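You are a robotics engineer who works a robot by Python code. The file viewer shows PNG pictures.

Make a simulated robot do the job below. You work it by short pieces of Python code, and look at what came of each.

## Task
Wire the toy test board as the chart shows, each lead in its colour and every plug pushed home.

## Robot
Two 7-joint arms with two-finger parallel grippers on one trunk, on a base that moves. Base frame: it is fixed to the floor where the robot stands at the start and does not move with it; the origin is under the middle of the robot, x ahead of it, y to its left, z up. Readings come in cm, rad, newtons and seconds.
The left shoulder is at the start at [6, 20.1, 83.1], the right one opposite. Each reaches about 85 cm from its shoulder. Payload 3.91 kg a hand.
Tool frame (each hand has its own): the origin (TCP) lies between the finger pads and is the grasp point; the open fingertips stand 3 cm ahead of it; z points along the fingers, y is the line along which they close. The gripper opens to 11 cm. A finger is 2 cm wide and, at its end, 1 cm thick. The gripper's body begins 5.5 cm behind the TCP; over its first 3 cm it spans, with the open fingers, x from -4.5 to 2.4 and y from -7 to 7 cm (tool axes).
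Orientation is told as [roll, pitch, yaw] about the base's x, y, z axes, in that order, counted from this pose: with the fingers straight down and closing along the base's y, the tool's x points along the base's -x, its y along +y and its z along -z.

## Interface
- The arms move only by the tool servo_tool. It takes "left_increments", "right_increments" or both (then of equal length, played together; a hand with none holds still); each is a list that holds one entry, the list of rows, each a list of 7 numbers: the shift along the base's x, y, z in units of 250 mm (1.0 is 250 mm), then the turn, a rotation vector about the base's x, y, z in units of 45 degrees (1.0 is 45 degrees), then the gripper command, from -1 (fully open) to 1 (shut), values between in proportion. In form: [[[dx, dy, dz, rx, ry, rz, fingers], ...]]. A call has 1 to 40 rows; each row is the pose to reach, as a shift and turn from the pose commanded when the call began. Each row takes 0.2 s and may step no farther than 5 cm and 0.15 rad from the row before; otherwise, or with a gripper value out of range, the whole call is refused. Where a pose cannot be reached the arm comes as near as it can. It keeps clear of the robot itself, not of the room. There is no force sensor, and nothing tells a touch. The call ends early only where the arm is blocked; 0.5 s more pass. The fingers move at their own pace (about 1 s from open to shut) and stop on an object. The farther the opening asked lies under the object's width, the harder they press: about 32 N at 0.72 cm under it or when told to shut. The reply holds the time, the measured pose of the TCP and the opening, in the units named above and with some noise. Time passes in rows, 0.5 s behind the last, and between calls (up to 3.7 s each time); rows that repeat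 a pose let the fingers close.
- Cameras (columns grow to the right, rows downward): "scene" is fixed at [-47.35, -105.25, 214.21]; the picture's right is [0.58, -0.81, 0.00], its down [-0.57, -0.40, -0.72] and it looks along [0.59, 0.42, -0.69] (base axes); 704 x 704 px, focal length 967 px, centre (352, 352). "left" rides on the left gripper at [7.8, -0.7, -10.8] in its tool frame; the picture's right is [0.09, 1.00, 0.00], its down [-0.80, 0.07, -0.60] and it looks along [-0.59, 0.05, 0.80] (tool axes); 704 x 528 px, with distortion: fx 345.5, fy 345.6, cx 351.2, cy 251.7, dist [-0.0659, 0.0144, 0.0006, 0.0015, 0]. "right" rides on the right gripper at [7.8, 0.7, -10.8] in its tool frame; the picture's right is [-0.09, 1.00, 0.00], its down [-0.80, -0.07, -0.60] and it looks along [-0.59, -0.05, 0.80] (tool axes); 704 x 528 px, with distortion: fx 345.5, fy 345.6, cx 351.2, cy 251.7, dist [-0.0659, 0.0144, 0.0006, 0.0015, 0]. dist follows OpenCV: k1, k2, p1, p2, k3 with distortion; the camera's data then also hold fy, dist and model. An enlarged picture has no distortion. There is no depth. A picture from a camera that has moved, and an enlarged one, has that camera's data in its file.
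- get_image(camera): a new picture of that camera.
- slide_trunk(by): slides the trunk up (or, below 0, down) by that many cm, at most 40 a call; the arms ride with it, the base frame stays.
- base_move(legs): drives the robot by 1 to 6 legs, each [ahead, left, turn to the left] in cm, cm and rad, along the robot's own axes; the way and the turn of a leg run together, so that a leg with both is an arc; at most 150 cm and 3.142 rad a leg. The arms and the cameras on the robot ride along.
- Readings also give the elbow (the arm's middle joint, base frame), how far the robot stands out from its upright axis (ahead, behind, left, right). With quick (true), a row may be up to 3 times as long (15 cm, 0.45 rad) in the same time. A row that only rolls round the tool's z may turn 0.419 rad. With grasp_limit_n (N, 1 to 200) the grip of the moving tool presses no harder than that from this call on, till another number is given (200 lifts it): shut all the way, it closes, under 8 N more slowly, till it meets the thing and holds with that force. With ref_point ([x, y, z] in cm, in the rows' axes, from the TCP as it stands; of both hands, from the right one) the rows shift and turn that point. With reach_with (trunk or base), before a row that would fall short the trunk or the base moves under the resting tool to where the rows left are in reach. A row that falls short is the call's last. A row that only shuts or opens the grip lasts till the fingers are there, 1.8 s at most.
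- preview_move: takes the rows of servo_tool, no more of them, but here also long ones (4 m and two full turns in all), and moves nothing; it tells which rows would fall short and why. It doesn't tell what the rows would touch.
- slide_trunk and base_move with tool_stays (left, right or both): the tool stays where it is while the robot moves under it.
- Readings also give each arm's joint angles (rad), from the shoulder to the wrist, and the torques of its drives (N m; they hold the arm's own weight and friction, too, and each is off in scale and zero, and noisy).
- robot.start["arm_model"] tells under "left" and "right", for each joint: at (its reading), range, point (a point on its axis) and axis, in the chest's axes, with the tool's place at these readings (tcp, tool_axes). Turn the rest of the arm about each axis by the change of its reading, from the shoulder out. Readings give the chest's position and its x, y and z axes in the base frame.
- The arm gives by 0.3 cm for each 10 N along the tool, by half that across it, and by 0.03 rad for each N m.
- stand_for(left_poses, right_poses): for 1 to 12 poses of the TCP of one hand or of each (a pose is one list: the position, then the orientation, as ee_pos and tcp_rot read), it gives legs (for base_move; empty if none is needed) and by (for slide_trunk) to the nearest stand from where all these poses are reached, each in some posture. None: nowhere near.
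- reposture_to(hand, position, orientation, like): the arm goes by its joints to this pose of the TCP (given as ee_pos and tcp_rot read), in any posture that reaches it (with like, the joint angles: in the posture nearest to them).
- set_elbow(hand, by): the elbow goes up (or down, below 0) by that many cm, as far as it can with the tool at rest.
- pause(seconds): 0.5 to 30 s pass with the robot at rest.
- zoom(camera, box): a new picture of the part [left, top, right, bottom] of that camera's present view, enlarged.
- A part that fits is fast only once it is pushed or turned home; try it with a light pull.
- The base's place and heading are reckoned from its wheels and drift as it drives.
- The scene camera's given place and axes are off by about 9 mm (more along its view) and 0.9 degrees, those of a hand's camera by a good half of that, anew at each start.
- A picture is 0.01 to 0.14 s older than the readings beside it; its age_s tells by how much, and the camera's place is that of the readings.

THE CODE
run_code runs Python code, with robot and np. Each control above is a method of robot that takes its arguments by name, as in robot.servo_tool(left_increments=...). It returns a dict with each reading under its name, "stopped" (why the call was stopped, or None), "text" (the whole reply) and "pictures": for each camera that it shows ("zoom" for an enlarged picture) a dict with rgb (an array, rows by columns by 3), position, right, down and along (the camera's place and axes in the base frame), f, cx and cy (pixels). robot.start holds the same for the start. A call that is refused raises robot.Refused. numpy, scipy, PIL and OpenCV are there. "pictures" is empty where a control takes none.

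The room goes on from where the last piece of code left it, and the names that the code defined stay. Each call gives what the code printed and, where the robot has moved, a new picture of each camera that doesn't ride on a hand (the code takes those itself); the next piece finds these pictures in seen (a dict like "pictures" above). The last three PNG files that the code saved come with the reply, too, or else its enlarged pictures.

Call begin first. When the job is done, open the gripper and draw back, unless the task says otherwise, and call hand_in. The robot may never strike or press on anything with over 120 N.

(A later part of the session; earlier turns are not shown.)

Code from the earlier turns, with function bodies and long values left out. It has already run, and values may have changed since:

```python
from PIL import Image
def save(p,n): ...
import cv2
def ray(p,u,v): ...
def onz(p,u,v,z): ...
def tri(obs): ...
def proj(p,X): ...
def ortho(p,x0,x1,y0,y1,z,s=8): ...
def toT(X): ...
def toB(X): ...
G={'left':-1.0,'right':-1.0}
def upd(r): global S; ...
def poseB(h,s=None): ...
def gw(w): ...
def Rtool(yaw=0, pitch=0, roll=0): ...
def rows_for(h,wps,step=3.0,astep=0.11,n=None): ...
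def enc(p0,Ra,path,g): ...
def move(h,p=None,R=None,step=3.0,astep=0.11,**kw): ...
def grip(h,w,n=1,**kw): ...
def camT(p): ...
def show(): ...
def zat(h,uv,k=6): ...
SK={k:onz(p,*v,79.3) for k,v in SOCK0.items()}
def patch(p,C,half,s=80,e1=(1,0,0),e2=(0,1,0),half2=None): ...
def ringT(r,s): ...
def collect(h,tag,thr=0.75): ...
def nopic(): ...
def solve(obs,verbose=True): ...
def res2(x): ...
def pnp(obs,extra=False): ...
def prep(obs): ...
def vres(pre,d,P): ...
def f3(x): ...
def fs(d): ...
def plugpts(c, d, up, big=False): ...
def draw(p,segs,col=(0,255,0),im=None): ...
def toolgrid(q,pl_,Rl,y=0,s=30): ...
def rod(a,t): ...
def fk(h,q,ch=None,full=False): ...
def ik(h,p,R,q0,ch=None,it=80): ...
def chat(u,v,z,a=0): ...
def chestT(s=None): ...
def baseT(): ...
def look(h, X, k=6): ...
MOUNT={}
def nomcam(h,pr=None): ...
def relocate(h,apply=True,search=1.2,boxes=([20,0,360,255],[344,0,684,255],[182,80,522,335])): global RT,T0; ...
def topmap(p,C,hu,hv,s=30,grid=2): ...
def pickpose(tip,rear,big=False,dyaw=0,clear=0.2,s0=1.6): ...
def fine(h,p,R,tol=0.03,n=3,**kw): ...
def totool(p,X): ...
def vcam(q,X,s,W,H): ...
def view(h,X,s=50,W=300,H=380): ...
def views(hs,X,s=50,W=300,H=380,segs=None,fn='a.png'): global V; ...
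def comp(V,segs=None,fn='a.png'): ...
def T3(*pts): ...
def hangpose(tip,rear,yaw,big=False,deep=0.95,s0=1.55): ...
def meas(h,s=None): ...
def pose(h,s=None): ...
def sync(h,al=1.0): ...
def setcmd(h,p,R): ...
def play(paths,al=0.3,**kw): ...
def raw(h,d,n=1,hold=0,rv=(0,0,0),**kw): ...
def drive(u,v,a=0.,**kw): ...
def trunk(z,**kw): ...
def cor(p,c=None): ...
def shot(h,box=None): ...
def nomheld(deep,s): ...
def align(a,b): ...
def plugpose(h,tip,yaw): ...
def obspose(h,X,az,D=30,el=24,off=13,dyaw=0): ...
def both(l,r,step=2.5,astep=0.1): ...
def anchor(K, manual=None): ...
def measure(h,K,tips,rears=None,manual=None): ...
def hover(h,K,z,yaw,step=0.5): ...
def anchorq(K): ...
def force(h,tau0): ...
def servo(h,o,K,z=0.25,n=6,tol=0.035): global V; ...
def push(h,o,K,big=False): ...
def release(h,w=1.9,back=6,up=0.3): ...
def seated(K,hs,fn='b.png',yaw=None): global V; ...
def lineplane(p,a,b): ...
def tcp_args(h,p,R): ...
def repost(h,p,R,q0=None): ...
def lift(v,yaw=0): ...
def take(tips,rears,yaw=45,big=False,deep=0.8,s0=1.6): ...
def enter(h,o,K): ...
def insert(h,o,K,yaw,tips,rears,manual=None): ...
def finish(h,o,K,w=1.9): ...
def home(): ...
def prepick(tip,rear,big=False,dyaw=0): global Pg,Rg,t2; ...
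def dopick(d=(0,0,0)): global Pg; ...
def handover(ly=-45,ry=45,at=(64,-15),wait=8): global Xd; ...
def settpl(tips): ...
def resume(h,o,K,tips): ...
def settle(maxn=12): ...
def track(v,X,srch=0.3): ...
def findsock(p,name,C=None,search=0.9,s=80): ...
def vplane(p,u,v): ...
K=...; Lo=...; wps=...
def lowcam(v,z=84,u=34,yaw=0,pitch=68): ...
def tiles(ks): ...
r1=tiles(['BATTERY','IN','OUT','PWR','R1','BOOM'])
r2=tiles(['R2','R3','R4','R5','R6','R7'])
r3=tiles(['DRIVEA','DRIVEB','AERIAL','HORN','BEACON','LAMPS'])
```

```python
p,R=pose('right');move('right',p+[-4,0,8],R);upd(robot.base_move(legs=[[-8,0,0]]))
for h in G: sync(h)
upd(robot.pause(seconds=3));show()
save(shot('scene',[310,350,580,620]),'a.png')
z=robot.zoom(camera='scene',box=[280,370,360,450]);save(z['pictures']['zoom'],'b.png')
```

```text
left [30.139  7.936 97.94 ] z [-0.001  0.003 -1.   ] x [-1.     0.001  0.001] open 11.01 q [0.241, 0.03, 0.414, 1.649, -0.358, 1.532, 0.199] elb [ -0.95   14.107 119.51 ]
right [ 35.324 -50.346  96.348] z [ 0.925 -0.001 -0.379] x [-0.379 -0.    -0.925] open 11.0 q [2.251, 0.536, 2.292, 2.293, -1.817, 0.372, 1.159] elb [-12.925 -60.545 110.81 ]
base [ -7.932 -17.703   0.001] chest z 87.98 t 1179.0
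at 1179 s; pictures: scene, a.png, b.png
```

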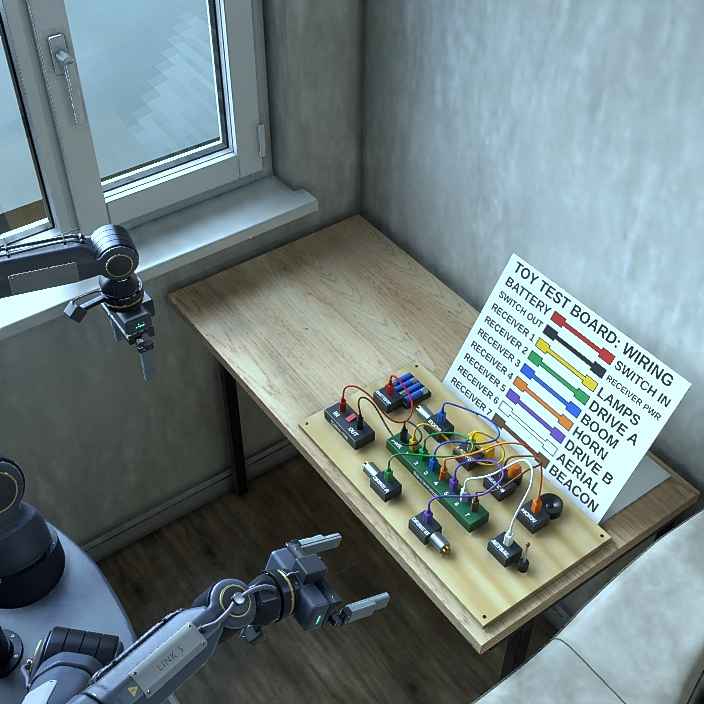

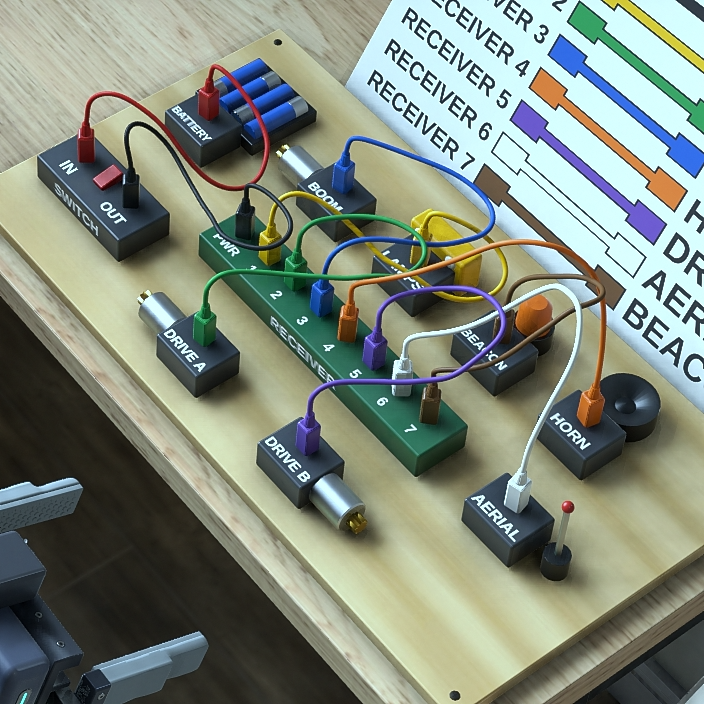

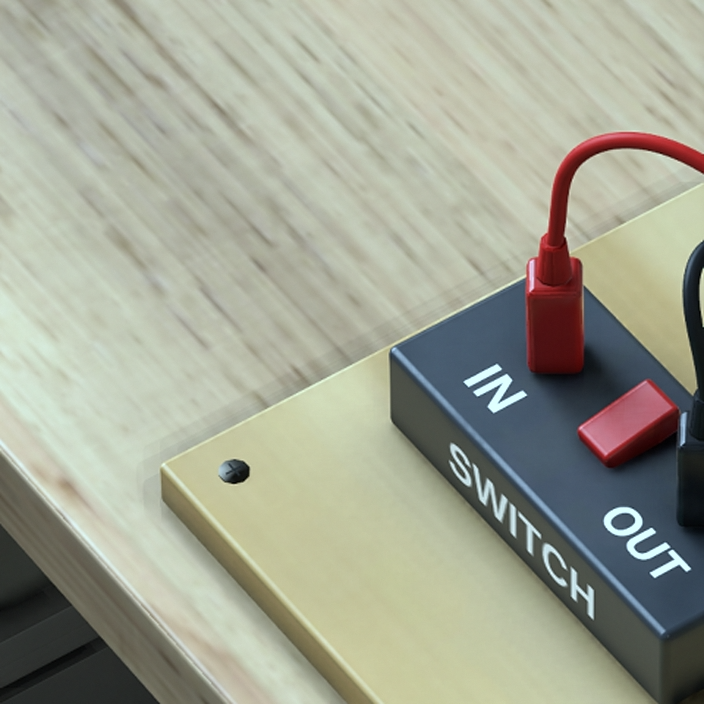

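Request:
hand_in()

```text
Handed in.
```

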